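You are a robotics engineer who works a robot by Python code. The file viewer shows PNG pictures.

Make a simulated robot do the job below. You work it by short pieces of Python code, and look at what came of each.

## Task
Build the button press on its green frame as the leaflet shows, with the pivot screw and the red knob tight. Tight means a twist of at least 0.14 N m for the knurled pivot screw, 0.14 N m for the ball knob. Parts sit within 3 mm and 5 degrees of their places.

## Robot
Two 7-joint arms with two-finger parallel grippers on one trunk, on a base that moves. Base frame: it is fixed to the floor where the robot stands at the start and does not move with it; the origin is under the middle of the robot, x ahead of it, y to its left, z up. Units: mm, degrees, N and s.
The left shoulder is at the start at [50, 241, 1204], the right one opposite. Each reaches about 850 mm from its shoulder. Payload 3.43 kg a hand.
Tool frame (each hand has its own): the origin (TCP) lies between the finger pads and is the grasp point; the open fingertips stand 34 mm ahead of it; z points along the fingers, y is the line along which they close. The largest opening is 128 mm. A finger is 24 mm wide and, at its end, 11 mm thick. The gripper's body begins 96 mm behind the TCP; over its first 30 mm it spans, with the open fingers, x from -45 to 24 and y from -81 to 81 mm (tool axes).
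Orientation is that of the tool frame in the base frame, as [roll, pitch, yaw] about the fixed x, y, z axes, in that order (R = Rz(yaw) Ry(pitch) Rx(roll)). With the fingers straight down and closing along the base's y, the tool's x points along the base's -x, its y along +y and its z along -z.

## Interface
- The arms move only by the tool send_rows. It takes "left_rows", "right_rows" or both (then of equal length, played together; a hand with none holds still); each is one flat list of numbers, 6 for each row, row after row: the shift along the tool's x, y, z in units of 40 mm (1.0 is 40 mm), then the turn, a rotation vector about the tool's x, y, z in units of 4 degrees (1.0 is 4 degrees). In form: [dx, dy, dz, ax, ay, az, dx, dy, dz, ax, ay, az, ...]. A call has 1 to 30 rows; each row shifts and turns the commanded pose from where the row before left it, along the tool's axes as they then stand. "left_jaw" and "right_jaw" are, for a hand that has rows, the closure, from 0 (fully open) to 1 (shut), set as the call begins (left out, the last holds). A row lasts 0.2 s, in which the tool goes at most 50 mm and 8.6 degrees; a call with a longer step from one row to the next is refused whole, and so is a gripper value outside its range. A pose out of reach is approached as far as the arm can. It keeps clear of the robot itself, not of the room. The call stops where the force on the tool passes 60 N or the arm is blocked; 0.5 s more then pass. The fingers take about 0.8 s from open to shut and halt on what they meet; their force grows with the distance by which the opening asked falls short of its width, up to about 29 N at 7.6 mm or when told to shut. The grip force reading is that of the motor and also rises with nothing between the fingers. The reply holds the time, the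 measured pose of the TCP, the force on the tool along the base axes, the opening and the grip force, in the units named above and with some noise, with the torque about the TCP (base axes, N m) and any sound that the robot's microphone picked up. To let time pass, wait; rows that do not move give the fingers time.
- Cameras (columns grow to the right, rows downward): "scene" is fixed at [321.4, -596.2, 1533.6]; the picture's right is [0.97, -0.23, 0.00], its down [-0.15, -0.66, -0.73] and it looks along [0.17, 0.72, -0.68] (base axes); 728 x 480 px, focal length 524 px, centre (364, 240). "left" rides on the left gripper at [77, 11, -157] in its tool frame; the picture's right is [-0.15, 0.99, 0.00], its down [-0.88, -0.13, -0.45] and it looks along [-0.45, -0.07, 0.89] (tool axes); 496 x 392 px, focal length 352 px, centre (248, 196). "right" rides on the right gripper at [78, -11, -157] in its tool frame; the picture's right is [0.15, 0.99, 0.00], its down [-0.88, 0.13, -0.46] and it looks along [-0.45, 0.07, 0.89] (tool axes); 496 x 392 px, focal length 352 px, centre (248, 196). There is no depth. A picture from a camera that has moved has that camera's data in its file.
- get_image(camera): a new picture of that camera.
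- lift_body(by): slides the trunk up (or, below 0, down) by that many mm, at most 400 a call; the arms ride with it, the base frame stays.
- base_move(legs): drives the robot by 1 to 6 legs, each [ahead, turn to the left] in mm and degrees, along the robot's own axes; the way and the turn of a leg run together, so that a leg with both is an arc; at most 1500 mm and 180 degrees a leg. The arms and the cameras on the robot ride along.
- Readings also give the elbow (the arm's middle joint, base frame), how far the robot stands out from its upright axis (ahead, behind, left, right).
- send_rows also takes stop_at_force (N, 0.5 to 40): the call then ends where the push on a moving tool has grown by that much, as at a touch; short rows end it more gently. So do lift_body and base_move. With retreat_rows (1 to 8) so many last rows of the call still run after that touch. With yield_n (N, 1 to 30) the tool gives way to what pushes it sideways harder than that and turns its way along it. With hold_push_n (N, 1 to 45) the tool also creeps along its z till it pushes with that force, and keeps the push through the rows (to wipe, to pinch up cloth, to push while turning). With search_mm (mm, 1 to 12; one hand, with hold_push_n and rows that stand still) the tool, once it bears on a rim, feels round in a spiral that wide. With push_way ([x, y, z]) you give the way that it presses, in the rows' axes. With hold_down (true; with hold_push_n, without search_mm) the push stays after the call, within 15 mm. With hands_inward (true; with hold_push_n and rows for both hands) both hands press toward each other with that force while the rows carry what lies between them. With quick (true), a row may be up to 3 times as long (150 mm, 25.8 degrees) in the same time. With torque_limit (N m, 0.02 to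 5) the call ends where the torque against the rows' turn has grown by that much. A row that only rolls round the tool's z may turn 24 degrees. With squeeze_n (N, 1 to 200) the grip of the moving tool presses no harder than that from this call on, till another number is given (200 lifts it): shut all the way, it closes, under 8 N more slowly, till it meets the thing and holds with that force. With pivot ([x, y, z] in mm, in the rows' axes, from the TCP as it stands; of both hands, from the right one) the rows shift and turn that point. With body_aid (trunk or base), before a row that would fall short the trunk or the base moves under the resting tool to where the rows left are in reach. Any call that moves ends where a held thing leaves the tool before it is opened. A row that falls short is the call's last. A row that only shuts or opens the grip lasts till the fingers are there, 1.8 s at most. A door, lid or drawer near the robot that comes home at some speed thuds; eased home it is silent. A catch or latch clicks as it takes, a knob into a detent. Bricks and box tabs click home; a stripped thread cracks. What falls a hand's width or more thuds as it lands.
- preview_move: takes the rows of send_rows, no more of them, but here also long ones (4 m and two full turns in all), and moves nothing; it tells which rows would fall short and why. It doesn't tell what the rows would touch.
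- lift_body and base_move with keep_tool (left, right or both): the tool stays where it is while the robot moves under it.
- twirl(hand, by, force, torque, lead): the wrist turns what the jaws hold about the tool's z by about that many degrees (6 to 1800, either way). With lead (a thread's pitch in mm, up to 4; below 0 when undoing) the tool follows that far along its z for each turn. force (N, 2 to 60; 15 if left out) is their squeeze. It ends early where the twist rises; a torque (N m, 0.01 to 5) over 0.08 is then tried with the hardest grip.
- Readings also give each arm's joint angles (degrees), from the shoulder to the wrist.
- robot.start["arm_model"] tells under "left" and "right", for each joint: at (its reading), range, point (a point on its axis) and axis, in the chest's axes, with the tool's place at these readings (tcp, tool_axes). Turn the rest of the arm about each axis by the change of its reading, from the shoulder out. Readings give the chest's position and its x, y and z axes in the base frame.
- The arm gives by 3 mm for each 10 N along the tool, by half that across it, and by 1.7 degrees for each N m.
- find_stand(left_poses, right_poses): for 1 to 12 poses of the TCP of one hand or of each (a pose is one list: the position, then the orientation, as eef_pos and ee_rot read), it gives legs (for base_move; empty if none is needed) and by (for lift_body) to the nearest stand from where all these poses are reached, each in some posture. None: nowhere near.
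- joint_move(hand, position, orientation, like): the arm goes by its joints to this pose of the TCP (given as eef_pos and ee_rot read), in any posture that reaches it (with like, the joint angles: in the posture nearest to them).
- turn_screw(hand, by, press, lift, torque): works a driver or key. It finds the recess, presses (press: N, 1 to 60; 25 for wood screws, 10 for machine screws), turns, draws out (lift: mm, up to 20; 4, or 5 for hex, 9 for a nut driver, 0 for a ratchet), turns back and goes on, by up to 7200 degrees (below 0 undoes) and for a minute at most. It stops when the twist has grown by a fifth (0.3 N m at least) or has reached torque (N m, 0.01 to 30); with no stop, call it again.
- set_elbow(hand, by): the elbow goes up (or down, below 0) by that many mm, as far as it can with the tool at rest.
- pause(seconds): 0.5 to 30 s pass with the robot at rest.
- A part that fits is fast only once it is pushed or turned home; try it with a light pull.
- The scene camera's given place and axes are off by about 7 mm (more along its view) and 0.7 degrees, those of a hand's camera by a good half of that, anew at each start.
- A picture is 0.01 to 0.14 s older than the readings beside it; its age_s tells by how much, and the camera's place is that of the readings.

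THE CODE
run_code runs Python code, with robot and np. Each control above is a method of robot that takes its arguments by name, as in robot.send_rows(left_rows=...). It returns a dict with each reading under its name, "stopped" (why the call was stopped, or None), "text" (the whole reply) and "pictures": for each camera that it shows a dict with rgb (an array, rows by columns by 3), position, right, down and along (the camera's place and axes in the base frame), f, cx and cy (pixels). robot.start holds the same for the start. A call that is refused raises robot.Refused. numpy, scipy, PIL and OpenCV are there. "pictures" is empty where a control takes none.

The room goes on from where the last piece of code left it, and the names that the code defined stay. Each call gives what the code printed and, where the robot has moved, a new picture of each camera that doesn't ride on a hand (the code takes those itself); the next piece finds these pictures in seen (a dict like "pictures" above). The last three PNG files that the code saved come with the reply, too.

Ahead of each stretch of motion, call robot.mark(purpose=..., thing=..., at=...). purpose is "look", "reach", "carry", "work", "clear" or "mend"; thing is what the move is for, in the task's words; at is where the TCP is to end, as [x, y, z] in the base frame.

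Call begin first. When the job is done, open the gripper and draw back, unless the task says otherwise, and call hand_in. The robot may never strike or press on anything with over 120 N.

Request:
begin()

```text
The code runs in /workdir/runs/start0.
time_s: 0.0
left_eef_pos: [360.6, 93.0, 1162.8]
left_ee_rot: [-179.9, 0.0, 180.0]
left_wrist_force: [-0.7, -0.6, -0.8]
left_ft_torque: [0.02, 0.02, -0.01]
left_finger_gap: 128.0
left_grip_force: 0.1
left_joint angles: [117.2, 30.2, -84.3, 106.9, 118.7, -100.8, 80.7]
left_elbow: [298.3, 381.5, 1332.8]
right_eef_pos: [268.2, -144.8, 1138.4]
right_ee_rot: [179.9, -0.1, 179.9]
right_wrist_force: [0.2, -0.3, -0.3]
right_ft_torque: [0.02, 0.01, 0.01]
right_finger_gap: 128.0
right_grip_force: 0.1
right_joint angles: [96.4, 36.6, -56.2, 130.1, -59.7, 113.9, -78.3]
right_elbow: [306.8, -414.5, 1243.3]
trunk travel left (down, up): [-375.0, 26.0]
robot x, y, heading: [1.1, -1.8, -0.1]
stands out: [406.0, 280.0, 438.0, 483.0]
chest position: [-0.7, -0.9, 1204.8]
chest axes: [[1.0, 0.0, 0.0], [0.0, 1.0, 0.0], [0.0, 0.0, 1.0]]
at 0 s; pictures: scene
```

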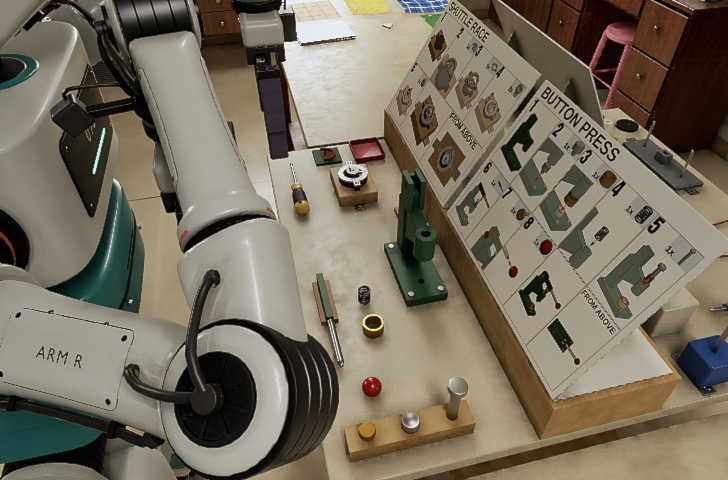

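```python
from PIL import Image
import json
print({k:(v if k not in('pictures','text') else '...') for k,v in robot.start.items()})
P={}
for c in ['scene','left','right']:
    r=robot.get_image(camera=c)
    p=r['pictures'][c]; P[c]=p
    print(c,{k:v for k,v in p.items() if k!='rgb'})
Image.fromarray(P['left']['rgb']).resize((992,784),Image.LANCZOS).save('l.png')
Image.fromarray(P['right']['rgb']).resize((992,784),Image.LANCZOS).save('r.png')
Image.fromarray(P['scene']['rgb']).crop((430,60,728,420)).resize((1192,1440),Image.LANCZOS).save('s.png')
```

```text
{'stopped': None, 'text': '...', 'time_s': 0.0, 'left_eef_pos': [360.6, 93.0, 1162.8], 'left_ee_rot': [-179.9, 0.0, 180.0], 'left_wrist_force': [-0.7, -0.6, -0.8], 'left_ft_torque': [0.02, 0.02, -0.01], 'left_finger_gap': 128.0, 'left_grip_force': 0.1, 'left_joint angles': [117.2, 30.2, -84.3, 106.9, 118.7, -100.8, 80.7], 'left_elbow': [298.3, 381.5, 1332.8], 'right_eef_pos': [268.2, -144.8, 1138.4], 'right_ee_rot': [179.9, -0.1, 179.9], 'right_wrist_force': [0.2, -0.3, -0.3], 'right_ft_torque': [0.02, 0.01, 0.01], 'right_finger_gap': 128.0, 'right_grip_force': 0.1, 'right_joint angles': [96.4, 36.6, -56.2, 130.1, -59.7, 113.9, -78.3], 'right_elbow': [306.8, -414.5, 1243.3], 'trunk travel left (down, up)': [-375.0, 26.0], 'robot x, y, heading': [1.1, -1.8, -0.1], 'stands out': [406.0, 280.0, 438.0, 483.0], 'chest position': [-0.7, -0.9, 1204.8], 'chest axes': [[1.0, 0.0, 0.0], [0.0, 1.0, 0.0], [0.0, 0.0, 1.0]], 'pictures': '...', 'arm_model': {'left': {'at': [117.24, 30.17, -84.31, 106.92, 118.7, -100.8, 80.7], 'range': [[-66.0, 170.0], [-23.0, 147.0], [-147.0, 147.0], [2.0, 144.0], [-164.0, 164.0], [-115.0, 115.0], [-172.0, 172.0]], 'point': [[50.0, 176.8, 0.0], [50.0, 241.2, 0.0], [121.5, 287.9, 36.8], [296.3, 379.7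, 129.0], [328.5, 291.3, 156.5], [360.8, 93.6, 194.9], [360.7, 93.5, 139.9]], 'axis': [[0.0, -1.0, 0.0], [-0.4577, 0.0, 0.8891], [-0.7687, -0.5026, -0.3957], [0.4997, -0.0856, -0.8619], [-0.1583, 0.9693, -0.1881], [-0.987, -0.161, 0.001], [0.0008, 0.0009, 1.0]], 'slides': [False, False, False, False, False, False, False], 'tcp': [360.6, 93.3, -41.1], 'tool_axes': [[-1.0, 0.0006, 0.0008], [0.0006, 1.0, -0.0009], [-0.0008, -0.0009, -1.0]]}, 'right': {'at': [96.43, 36.65, -56.22, 130.05, -59.71, 113.94, -78.28], 'range': [[-66.0, 170.0], [-23.0, 147.0], [-147.0, 147.0], [2.0, 144.0], [-164.0, 164.0], [-115.0, 115.0], [-172.0, 172.0]], 'point': [[50.0, -176.7, 0.0], [50.0, -241.1, 0.0], [124.1, -296.7, 8.4], [305.8, -412.9, 40.0], [305.9, -327.5, 88.3], [268.5, -145.1, 171.5], [268.5, -144.9, 116.5]], 'axis': [[0.0, -1.0, 0.0], [0.1119, 0.0, -0.9937], [0.7973, -0.5969, 0.0898], [-0.4229, -0.4461, 0.7887], [-0.1833, 0.8945, 0.4077], [-0.9796, -0.201, 0.0005], [-0.0009, 0.002, -1.0]], 'slides': [False, False, False, False, False, False, False], 'tcp': [268.3, -144.6, -64.5], 'tool_axes': [[-1.0, 0.0022, 0.0009], [0.0022, 1.0, 0.002], [-0.0009, 0.002, -1.0]]}}}
scene {'position': array([ 321.4, -596.2, 1533.6]), 'right': array([ 0.9739, -0.2269,  0.    ]), 'down': array([-0.1539, -0.6607, -0.7347]), 'along': array([ 0.1667,  0.7155, -0.6784]), 'f': 524.5, 'cx': 364.0, 'cy': 240.0, 'age_s': 0.042}
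left {'position': array([ 283. ,  105. , 1321.4]), 'right': array([ 1.468e-01,  9.891e-01, -6.000e-04]), 'down': array([ 0.881 , -0.1305,  0.4546]), 'along': array([ 0.4496, -0.0673, -0.8906]), 'f': 352.1, 'cx': 248.0, 'cy': 196.0, 'age_s': 0.02}
right {'position': array([ 191.2, -156.1, 1295.5]), 'right': array([-0.1436,  0.9896,  0.001 ]), 'down': array([0.8811, 0.1274, 0.4553]), 'along': array([ 0.4504,  0.0663, -0.8903]), 'f': 352.1, 'cx': 248.0, 'cy': 196.0, 'age_s': 0.05}
at 0 s; pictures: l.png, r.png, s.png
```

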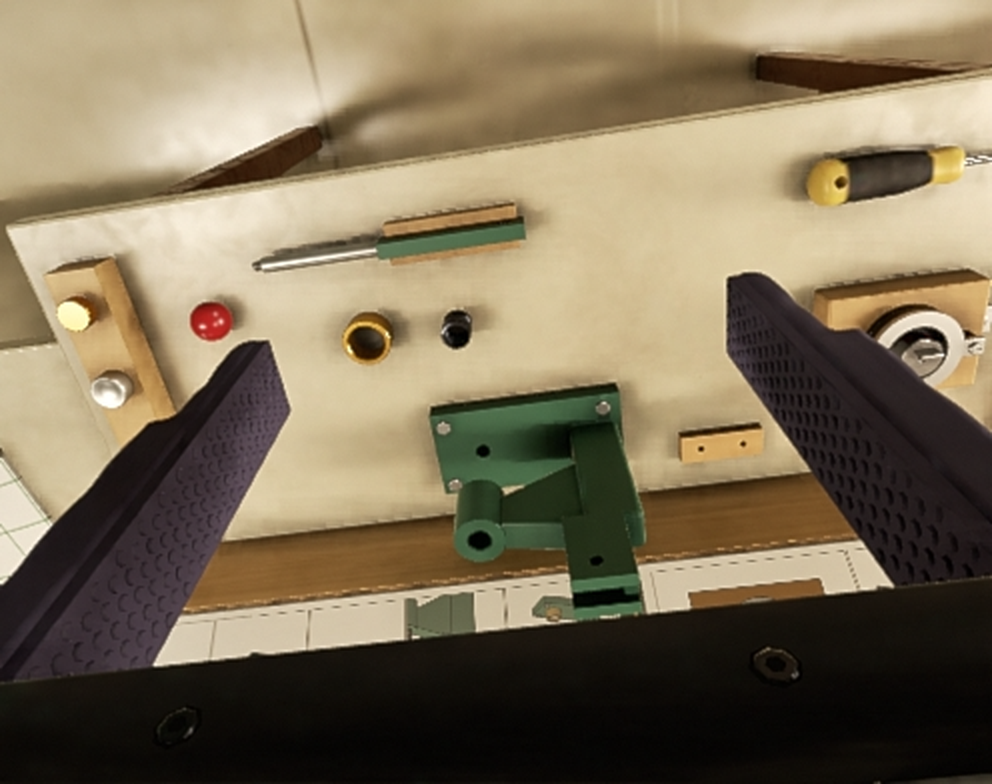

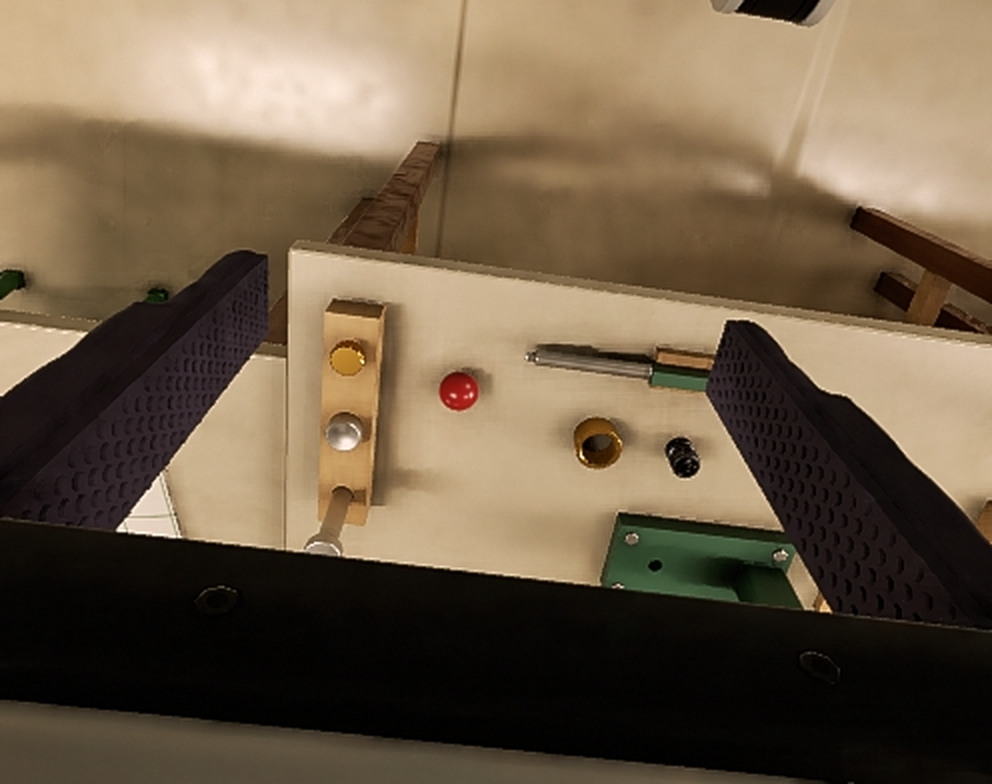

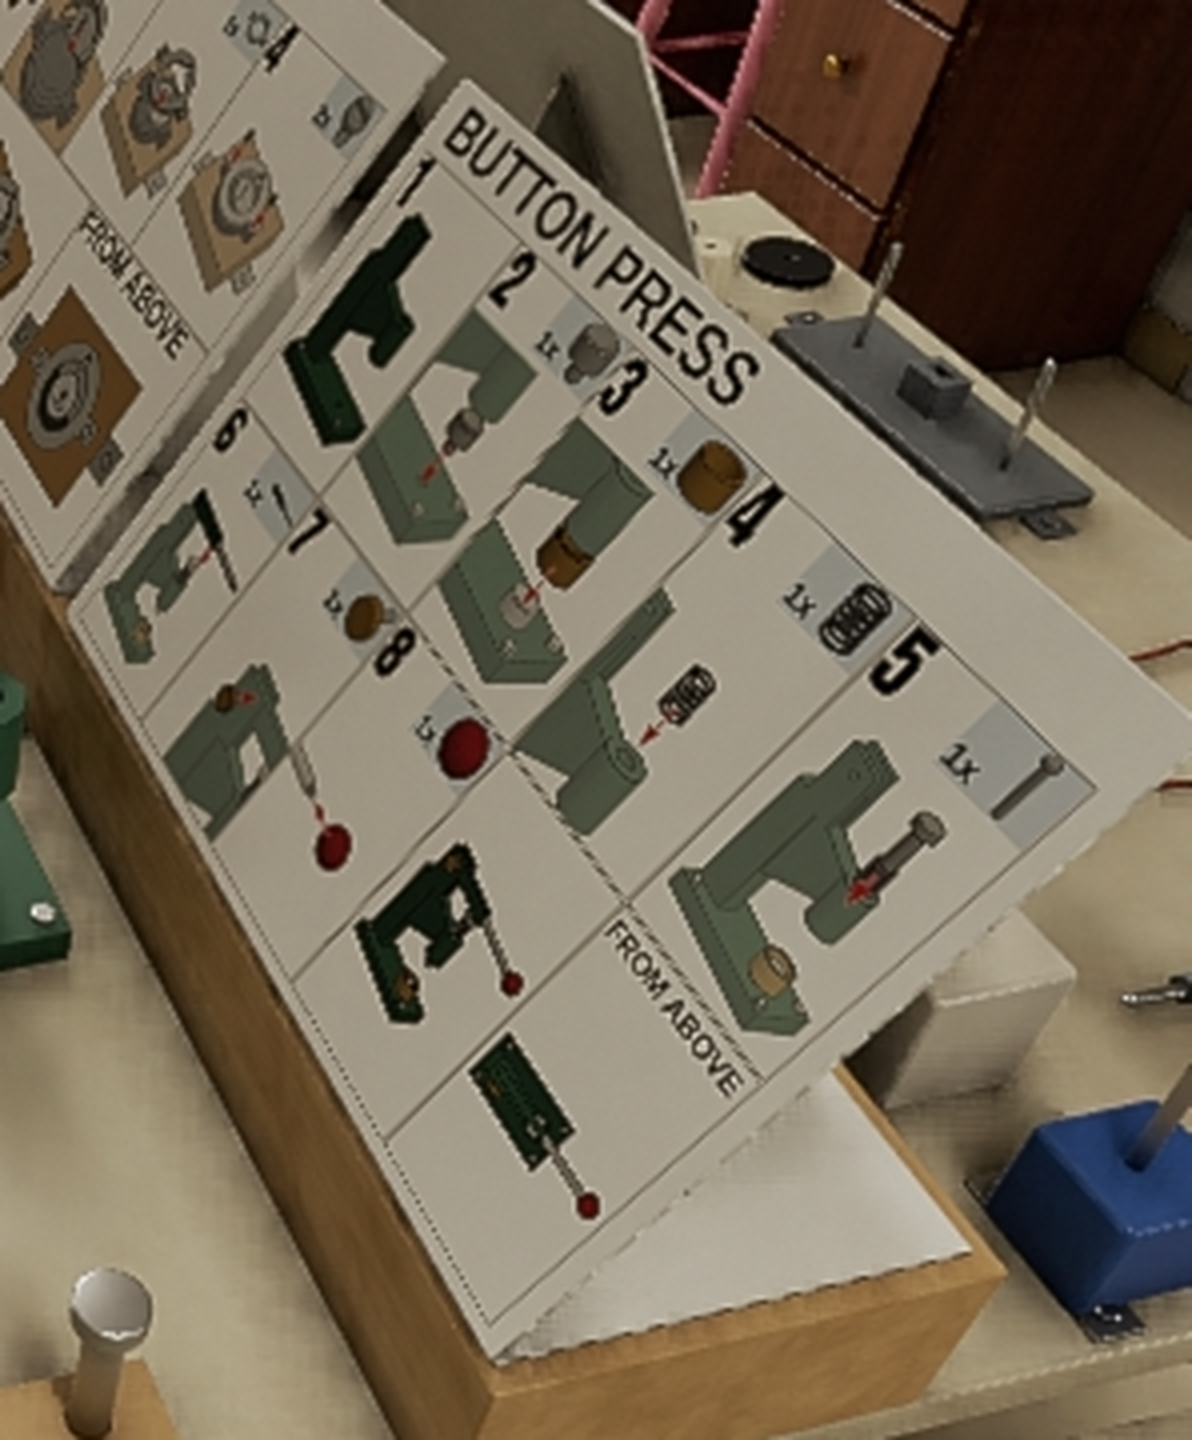

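```python
import cv2
def grab(c,n=6):
    ims=[]
    for i in range(n):
        p=robot.get_image(camera=c)['pictures'][c]
        ims.append(p['rgb'].astype(np.float32))
    p=dict(p); p['rgb']=np.clip(np.mean(ims,0),0,255).astype(np.uint8); p['f32']=np.mean(ims,0)
    return p
S0=grab('scene',10); L0=grab('left',10); R0=grab('right',10)
src=np.float32([[430+470/4,60+78/4],[430+1215/4,60+735/4],[430+495/4,60+1360/4],[430+65/4,60+605/4]])
dst=np.float32([[0,0],[1800,0],[1800,1100],[0,1100]])
H=cv2.getPerspectiveTransform(src,dst)
w=cv2.warpPerspective(S0['rgb'],H,(1800,1100),flags=cv2.INTER_CUBIC)
Image.fromarray(w).save('leaf.png')
def crop(p,box,s,name):
    im=Image.fromarray(p['rgb']).crop(box); im=im.resize((im.width*s,im.height*s),Image.BICUBIC); im.save(name); return im
crop(S0,(290,150,490,470),5,'s.png')
```

```text
at 0 s; pictures: leaf.png, s.png
```

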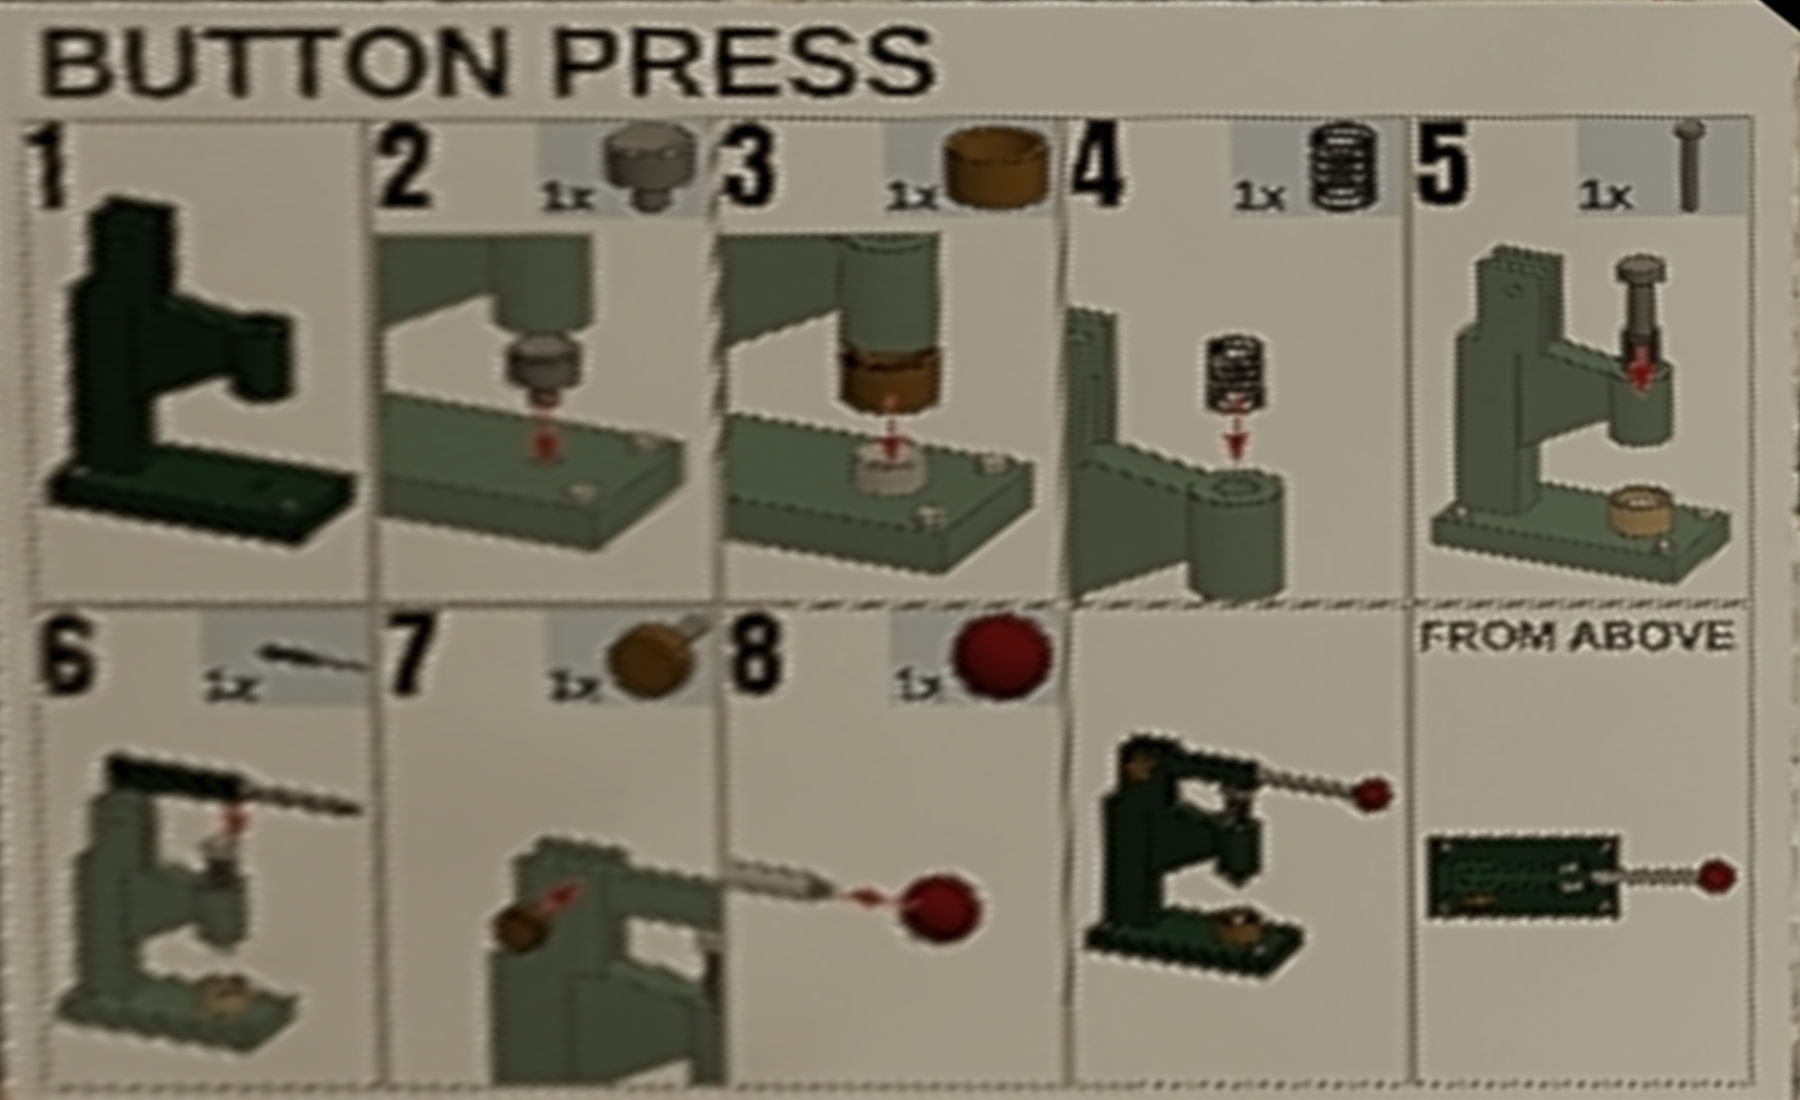

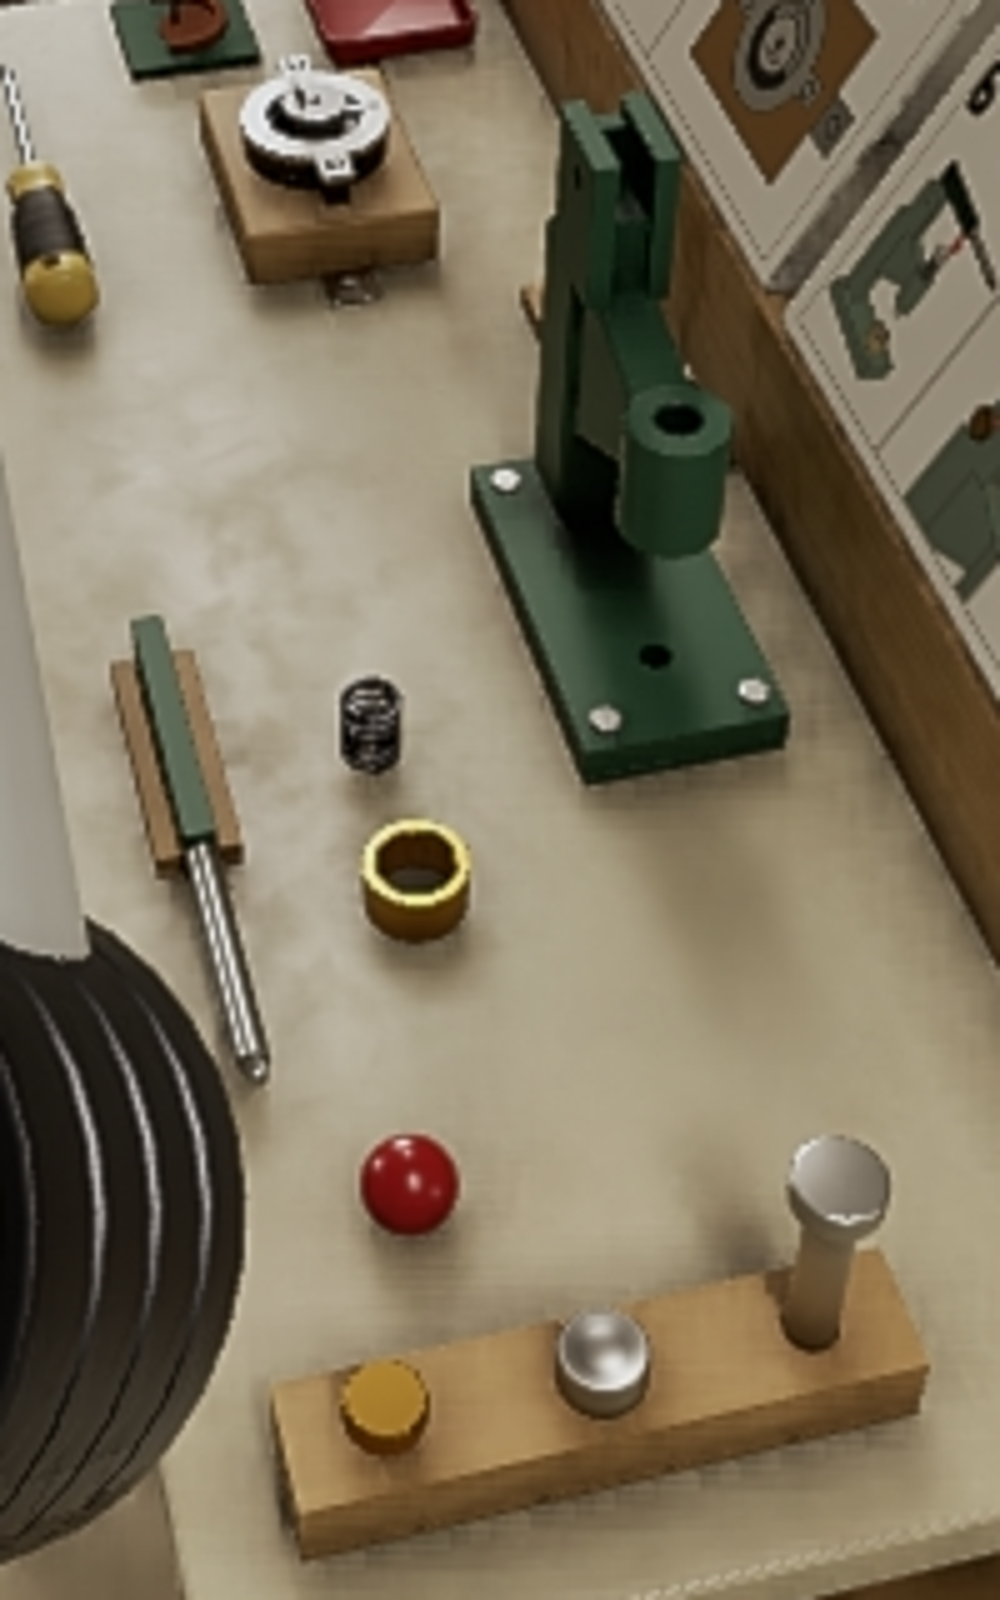

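```python
from PIL import ImageDraw
def crop(p,box,s,name,grid=10,gain=1.0,pts=None,gamma=1.0):
    a=p['f32'] if 'f32' in p else p['rgb'].astype(np.float32)
    a=np.clip(255*(np.clip(a*gain,0,255)/255)**gamma,0,255).astype(np.uint8)
    im=Image.fromarray(a).crop(box); im=im.resize((im.width*s,im.height*s),Image.BICUBIC)
    d=ImageDraw.Draw(im)
    if grid:
        for x in range((box[0]//grid+1)*grid,box[2],grid):
            X=(x-box[0])*s; d.line([(X,0),(X,8)],fill=(0,255,255)); d.text((X+2,8),str(x),fill=(0,255,255))
        for y in range((box[1]//grid+1)*grid,box[3],grid):
            Y=(y-box[1])*s; d.line([(0,Y),(8,Y)],fill=(0,255,255)); d.text((10,Y-4),str(y),fill=(0,255,255))
    if pts is not None:
        for q in pts:
            X=(q[0]-box[0])*s;Y=(q[1]-box[1])*s
            d.ellipse([X-1.5,Y-1.5,X+1.5,Y+1.5],fill=(255,0,255))
    im.save(name); return im
crop(L0,(200,180,340,320),10,'a.png',gamma=0.7)
crop(L0,(10,90,280,230),6,'b.png')
crop(R0,(140,140,420,310),6,'c.png')
```

```text
at 0 s; pictures: a.png, b.png, c.png
```

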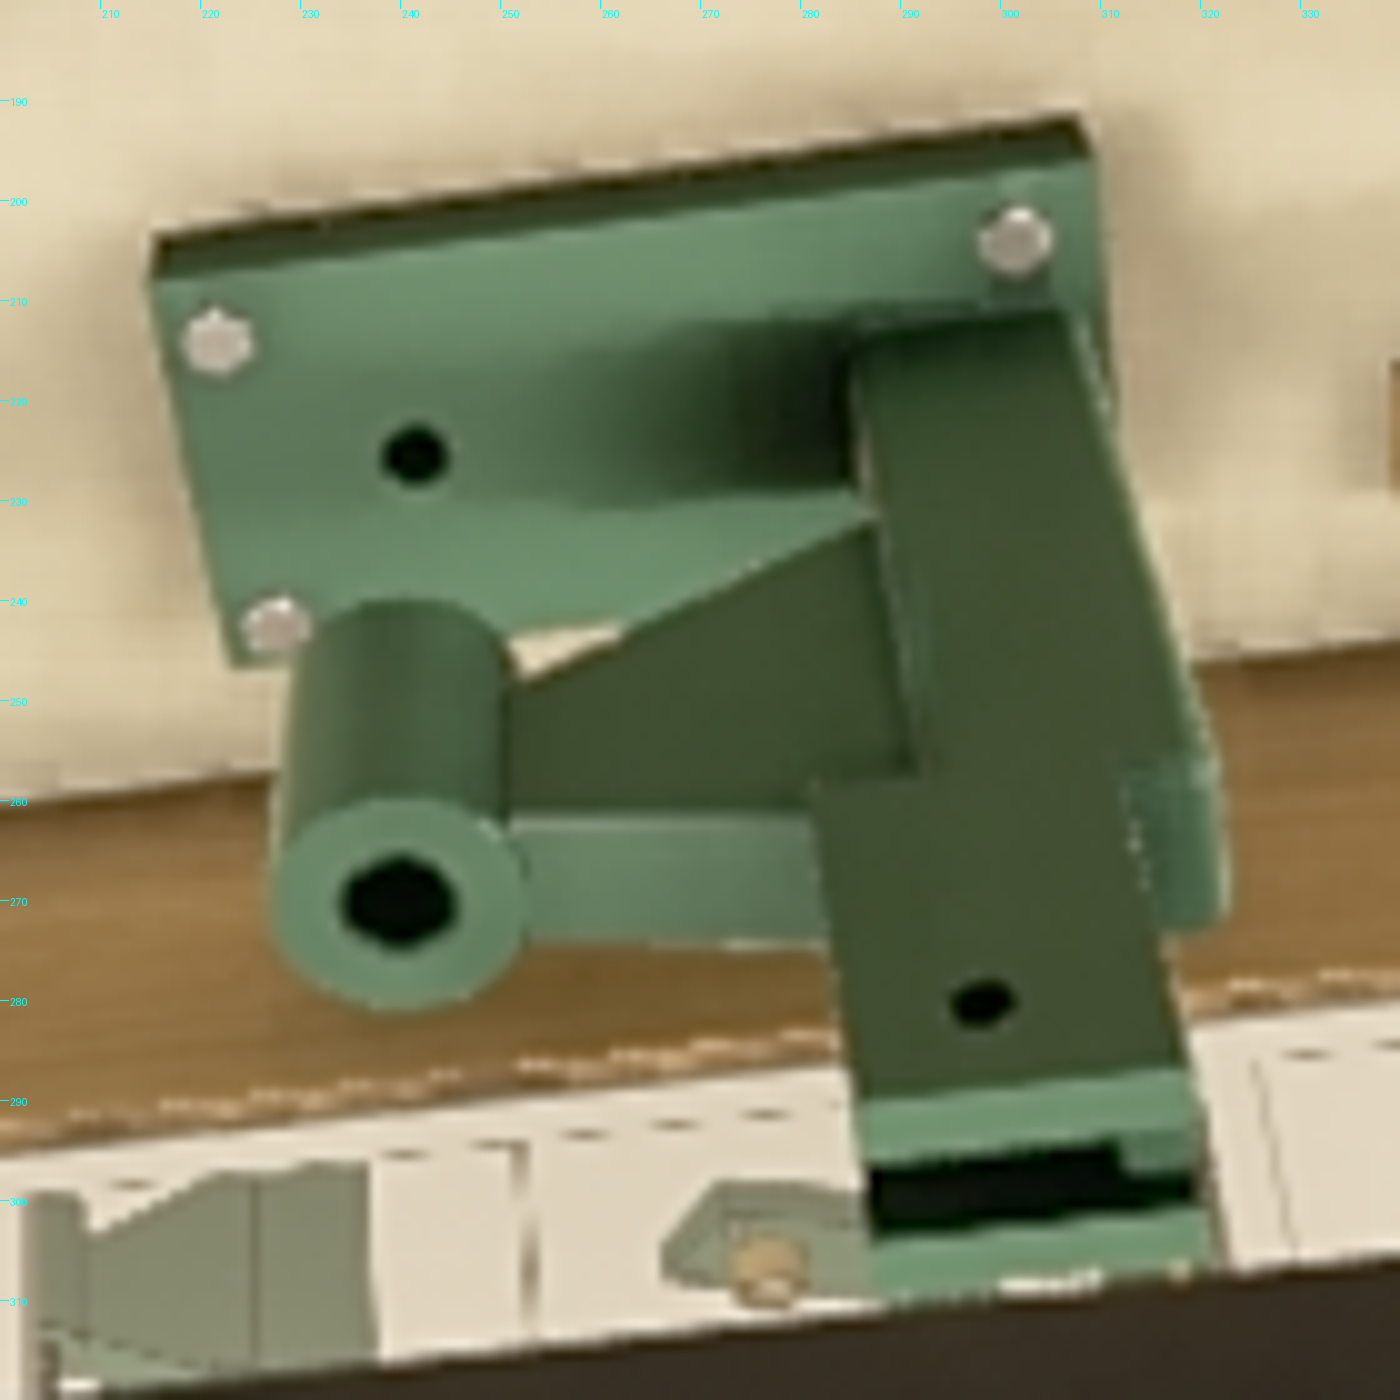

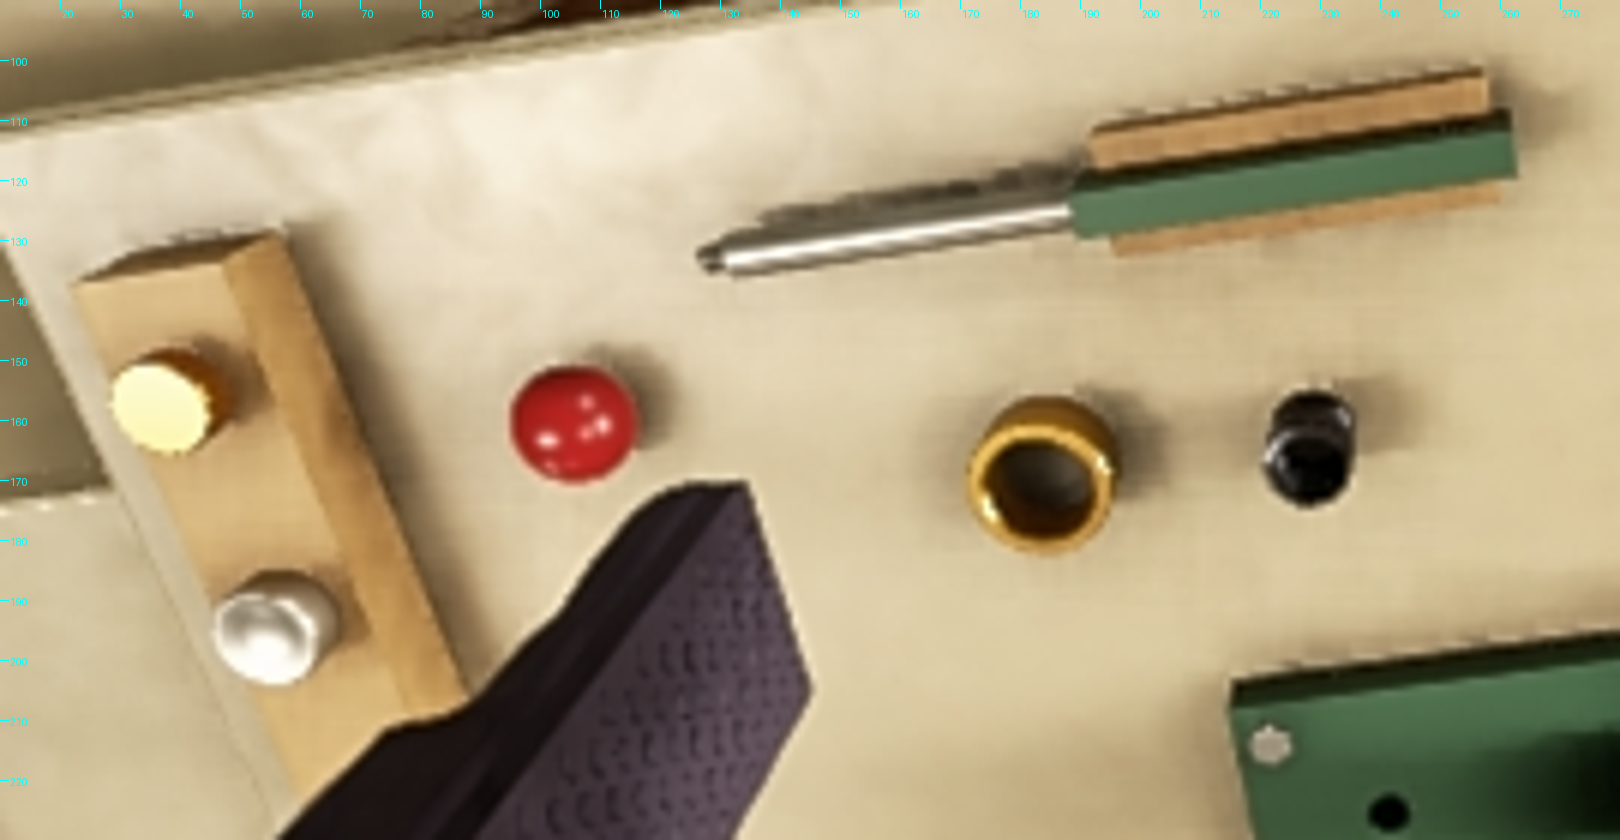

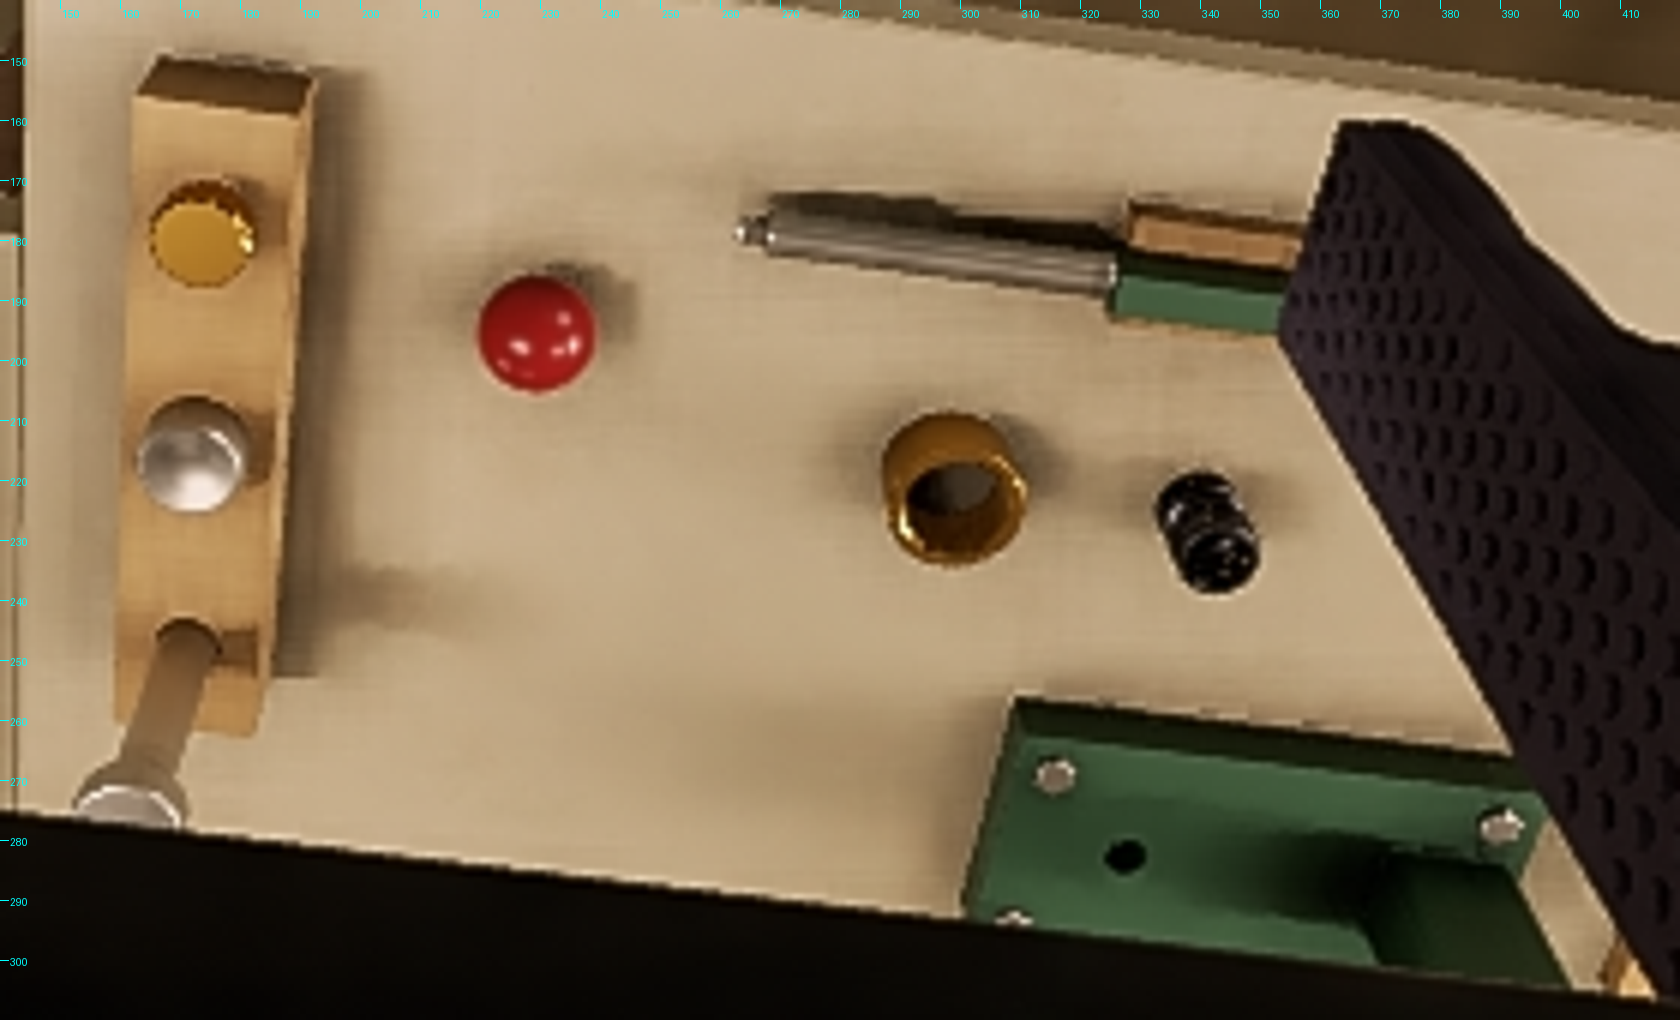

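```python
from scipy.spatial.transform import Rotation as Rot
from scipy.optimize import least_squares
np.set_printoptions(precision=2,suppress=True,linewidth=150)
VIEWS={}; OBS=[]
def addview(name,cam,p):
    Rm=np.array([p['right'],p['down'],p['along']]).T
    u,_,vt=np.linalg.svd(Rm); Rm=u@vt
    VIEWS[name]=dict(cam=cam,R=Rm,t=np.array(p['position'],float),f=p['f'],cx=p['cx'],cy=p['cy'],p=p)
CAL={'scene':np.zeros(6),'left':np.zeros(6),'right':np.zeros(6)}
VC={}
def campose(v,cal=None,vc=None):
    V=VIEWS[v]; c=(cal or CAL)[V['cam']]+ (vc if vc is not None else VC).get(v,0)
    return V['R']@Rot.from_rotvec(np.radians(c[3:])).as_matrix(), V['t']+V['R']@c[:3]
def proj(v,X,cal=None,vc=None):
    V=VIEWS[v]; Rm,t=campose(v,cal,vc); q=(np.array(X,float)-t)@Rm
    return np.stack([V['cx']+V['f']*q[...,0]/q[...,2],V['cy']+V['f']*q[...,1]/q[...,2]],-1)
def ray(v,uv):
    V=VIEWS[v]; Rm,t=campose(v); d=Rm@np.array([(uv[0]-V['cx'])/V['f'],(uv[1]-V['cy'])/V['f'],1]); return t,d/np.linalg.norm(d)
def onplane(v,uv,val,ax=2):
    t,d=ray(v,uv); return t+d*(val-t[ax])/d[ax]
def tri(obs):
    A=np.zeros((3,3));b=np.zeros(3)
    for v,uv in obs:
        t,d=ray(v,uv); M=np.eye(3)-np.outer(d,d); A+=M;b+=M@t
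    return np.linalg.solve(A,b)
addview('S0','scene',S0);addview('L0','left',L0);addview('R0','right',R0)
def ob(v,d,s=0.4):
    for k,uv in d.items(): OBS.append((v,k,np.array(uv,float),s))
ob('S0',dict(hole=(421.0,281.4),bnf=(411,293.4),bff=(440.8,288),bnb=(391.2,245.8),boss=(425.8,233.6),piv=(405.4,186.4),ball=(372,386.8),ring=(373.2,322.6),screw=(367,430),die=(410.6,420.6)))
ob('L0',dict(hole=(241.5,225.5),bnf=(221.7,214.3),bff=(227.6,242.5),bnb=(301.4,204),boss=(239.9,270.2),piv=(298.2,280.3),ball=(105.7,160.7),ring=(183.5,171.3),screw=(36.8,158),die=(54.3,196.3)))
ob('R0',dict(hole=(327.5,282.8),bnf=(315.8,269.3),bnb=(390.2,277.7),ball=(229.5,195.7),ring=(299.5,224.7),screw=(173.5,180.5),die=(171.7,217.8)))
ob('S0',dict(spring=(364.2,290),ltip=(341.4,364.4)),1.0);ob('L0',dict(spring=(228,168),ltip=(126.7,133)),1.0);ob('R0',dict(spring=(343,233.3),ltip=(263,178.7)),1.0)
PT={}
EXTRA=[]
def bundle(verbose=True):
    global CAL,VC
    names=sorted({o[1] for o in OBS if sum(1 for q in OBS if q[1]==o[1])>=2})
    obs=[o for o in OBS if o[1] in names]
    hv=sorted({o[0] for o in obs if VIEWS[o[0]]['cam']!='scene'})
    x0=np.concatenate([CAL['scene'],CAL['left'],CAL['right'],np.zeros(6*len(hv))]+[tri([(o[0],o[2]) for o in obs if o[1]==n]) for n in names])
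    def unpack(x):
        cal={'scene':x[:6],'left':x[6:12],'right':x[12:18]}
        vc={v:x[18+6*i:24+6*i] for i,v in enumerate(hv)}
        k=18+6*len(hv)
        return cal,vc,{n:x[k+3*i:k+3+3*i] for i,n in enumerate(names)}
    def res(x):
        cal,vc,pt=unpack(x)
        r=[cal['scene']/np.array([4,4,7,.4,.4,.4]),cal['left']/np.array([2.5,2.5,4,.25,.25,.25]),cal['right']/np.array([2.5,2.5,4,.25,.25,.25])]
        for v in hv: r.append(vc[v]/np.array([.3,.3,.3,.06,.06,.06]))
        for v in {o[0] for o in obs}:
            oo=[o for o in obs if o[0]==v]
            q=proj(v,np.array([pt[o[1]] for o in oo]),cal,vc)
            r.append(((q-np.array([o[2] for o in oo]))/np.array([o[3] for o in oo])[:,None]).ravel())
        for e in EXTRA: r.append(np.atleast_1d(e(pt,cal)))
        return np.concatenate(r)
    s=least_squares(res,x0,loss='soft_l1',f_scale=2)
    cal,vc,pt=unpack(s.x); CAL=cal; VC=vc; PT.update(pt)
    C=np.linalg.inv(s.jac.T@s.jac); sd=unpack(np.sqrt(np.diag(C)))[2]
    if verbose:
        print('cost',s.cost,CAL)
        for n in names: print(n,pt[n],'sd',sd[n],'err',' '.join('%s:%.1f'%(o[0],np.linalg.norm(proj(o[0],pt[n])-o[2])) for o in obs if o[1]==n))
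bundle()
crop(S0,(380,160,460,310),10,'a.png',gamma=0.7)
crop(S0,(300,260,400,380),12,'b.png')
crop(S0,(335,365,485,470),10,'c.png')
```

```text
cost 7.5430341820898485 {'scene': array([ 5.03, -2.31,  0.1 ,  0.45,  0.4 ,  0.23]), 'left': array([-0.6 , -2.9 ,  0.98,  0.06,  0.01, -0.04]), 'right': array([ 0.03,  0.73, -1.52, -0.07, -0.08,  0.09])}
ball [ 449.   -148.68  796.47] sd [3.45 2.6  6.32] err S0:0.0 L0:0.1 R0:0.1
bff [623.51  17.84 808.18] sd [5.19 2.8  6.8 ] err S0:0.3 L0:0.3
bnb [564.92 151.4  808.73] sd [4.93 3.61 7.29] err S0:0.1 L0:0.2 R0:0.3
bnf [565.49  17.7  808.27] sd [4.58 2.7  6.69] err S0:0.2 L0:0.1 R0:0.3
boss [593.69  46.82 925.33] sd [4.71 2.64 5.39] err S0:0.4 L0:0.3
die [ 485.12 -233.81  825.84] sd [3.65 2.94 6.  ] err S0:0.0 L0:0.1 R0:0.2
hole [594.84  46.61 804.14] sd [4.95 2.87 6.91] err S0:0.1 L0:0.1 R0:0.2
ltip [ 409.18 -100.34  802.34] sd [3.33 2.62 6.55] err S0:0.3 L0:0.5 R0:0.6
piv [577.88 123.43 976.82] sd [4.77 3.01 5.13] err S0:0.6 L0:0.4
ring [481.68 -28.78 804.28] sd [3.76 2.5  6.44] err S0:0.1 L0:0.1 R0:0.1
screw [ 419.88 -233.68  827.1 ] sd [3.2  2.89 5.91] err S0:0.2 L0:0.1 R0:0.1
spring [482.87  42.95 812.65] sd [4.05 2.93 6.95] err S0:0.3 L0:0.1 R0:0.1
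at 0 s; pictures: a.png, b.png, c.png
```

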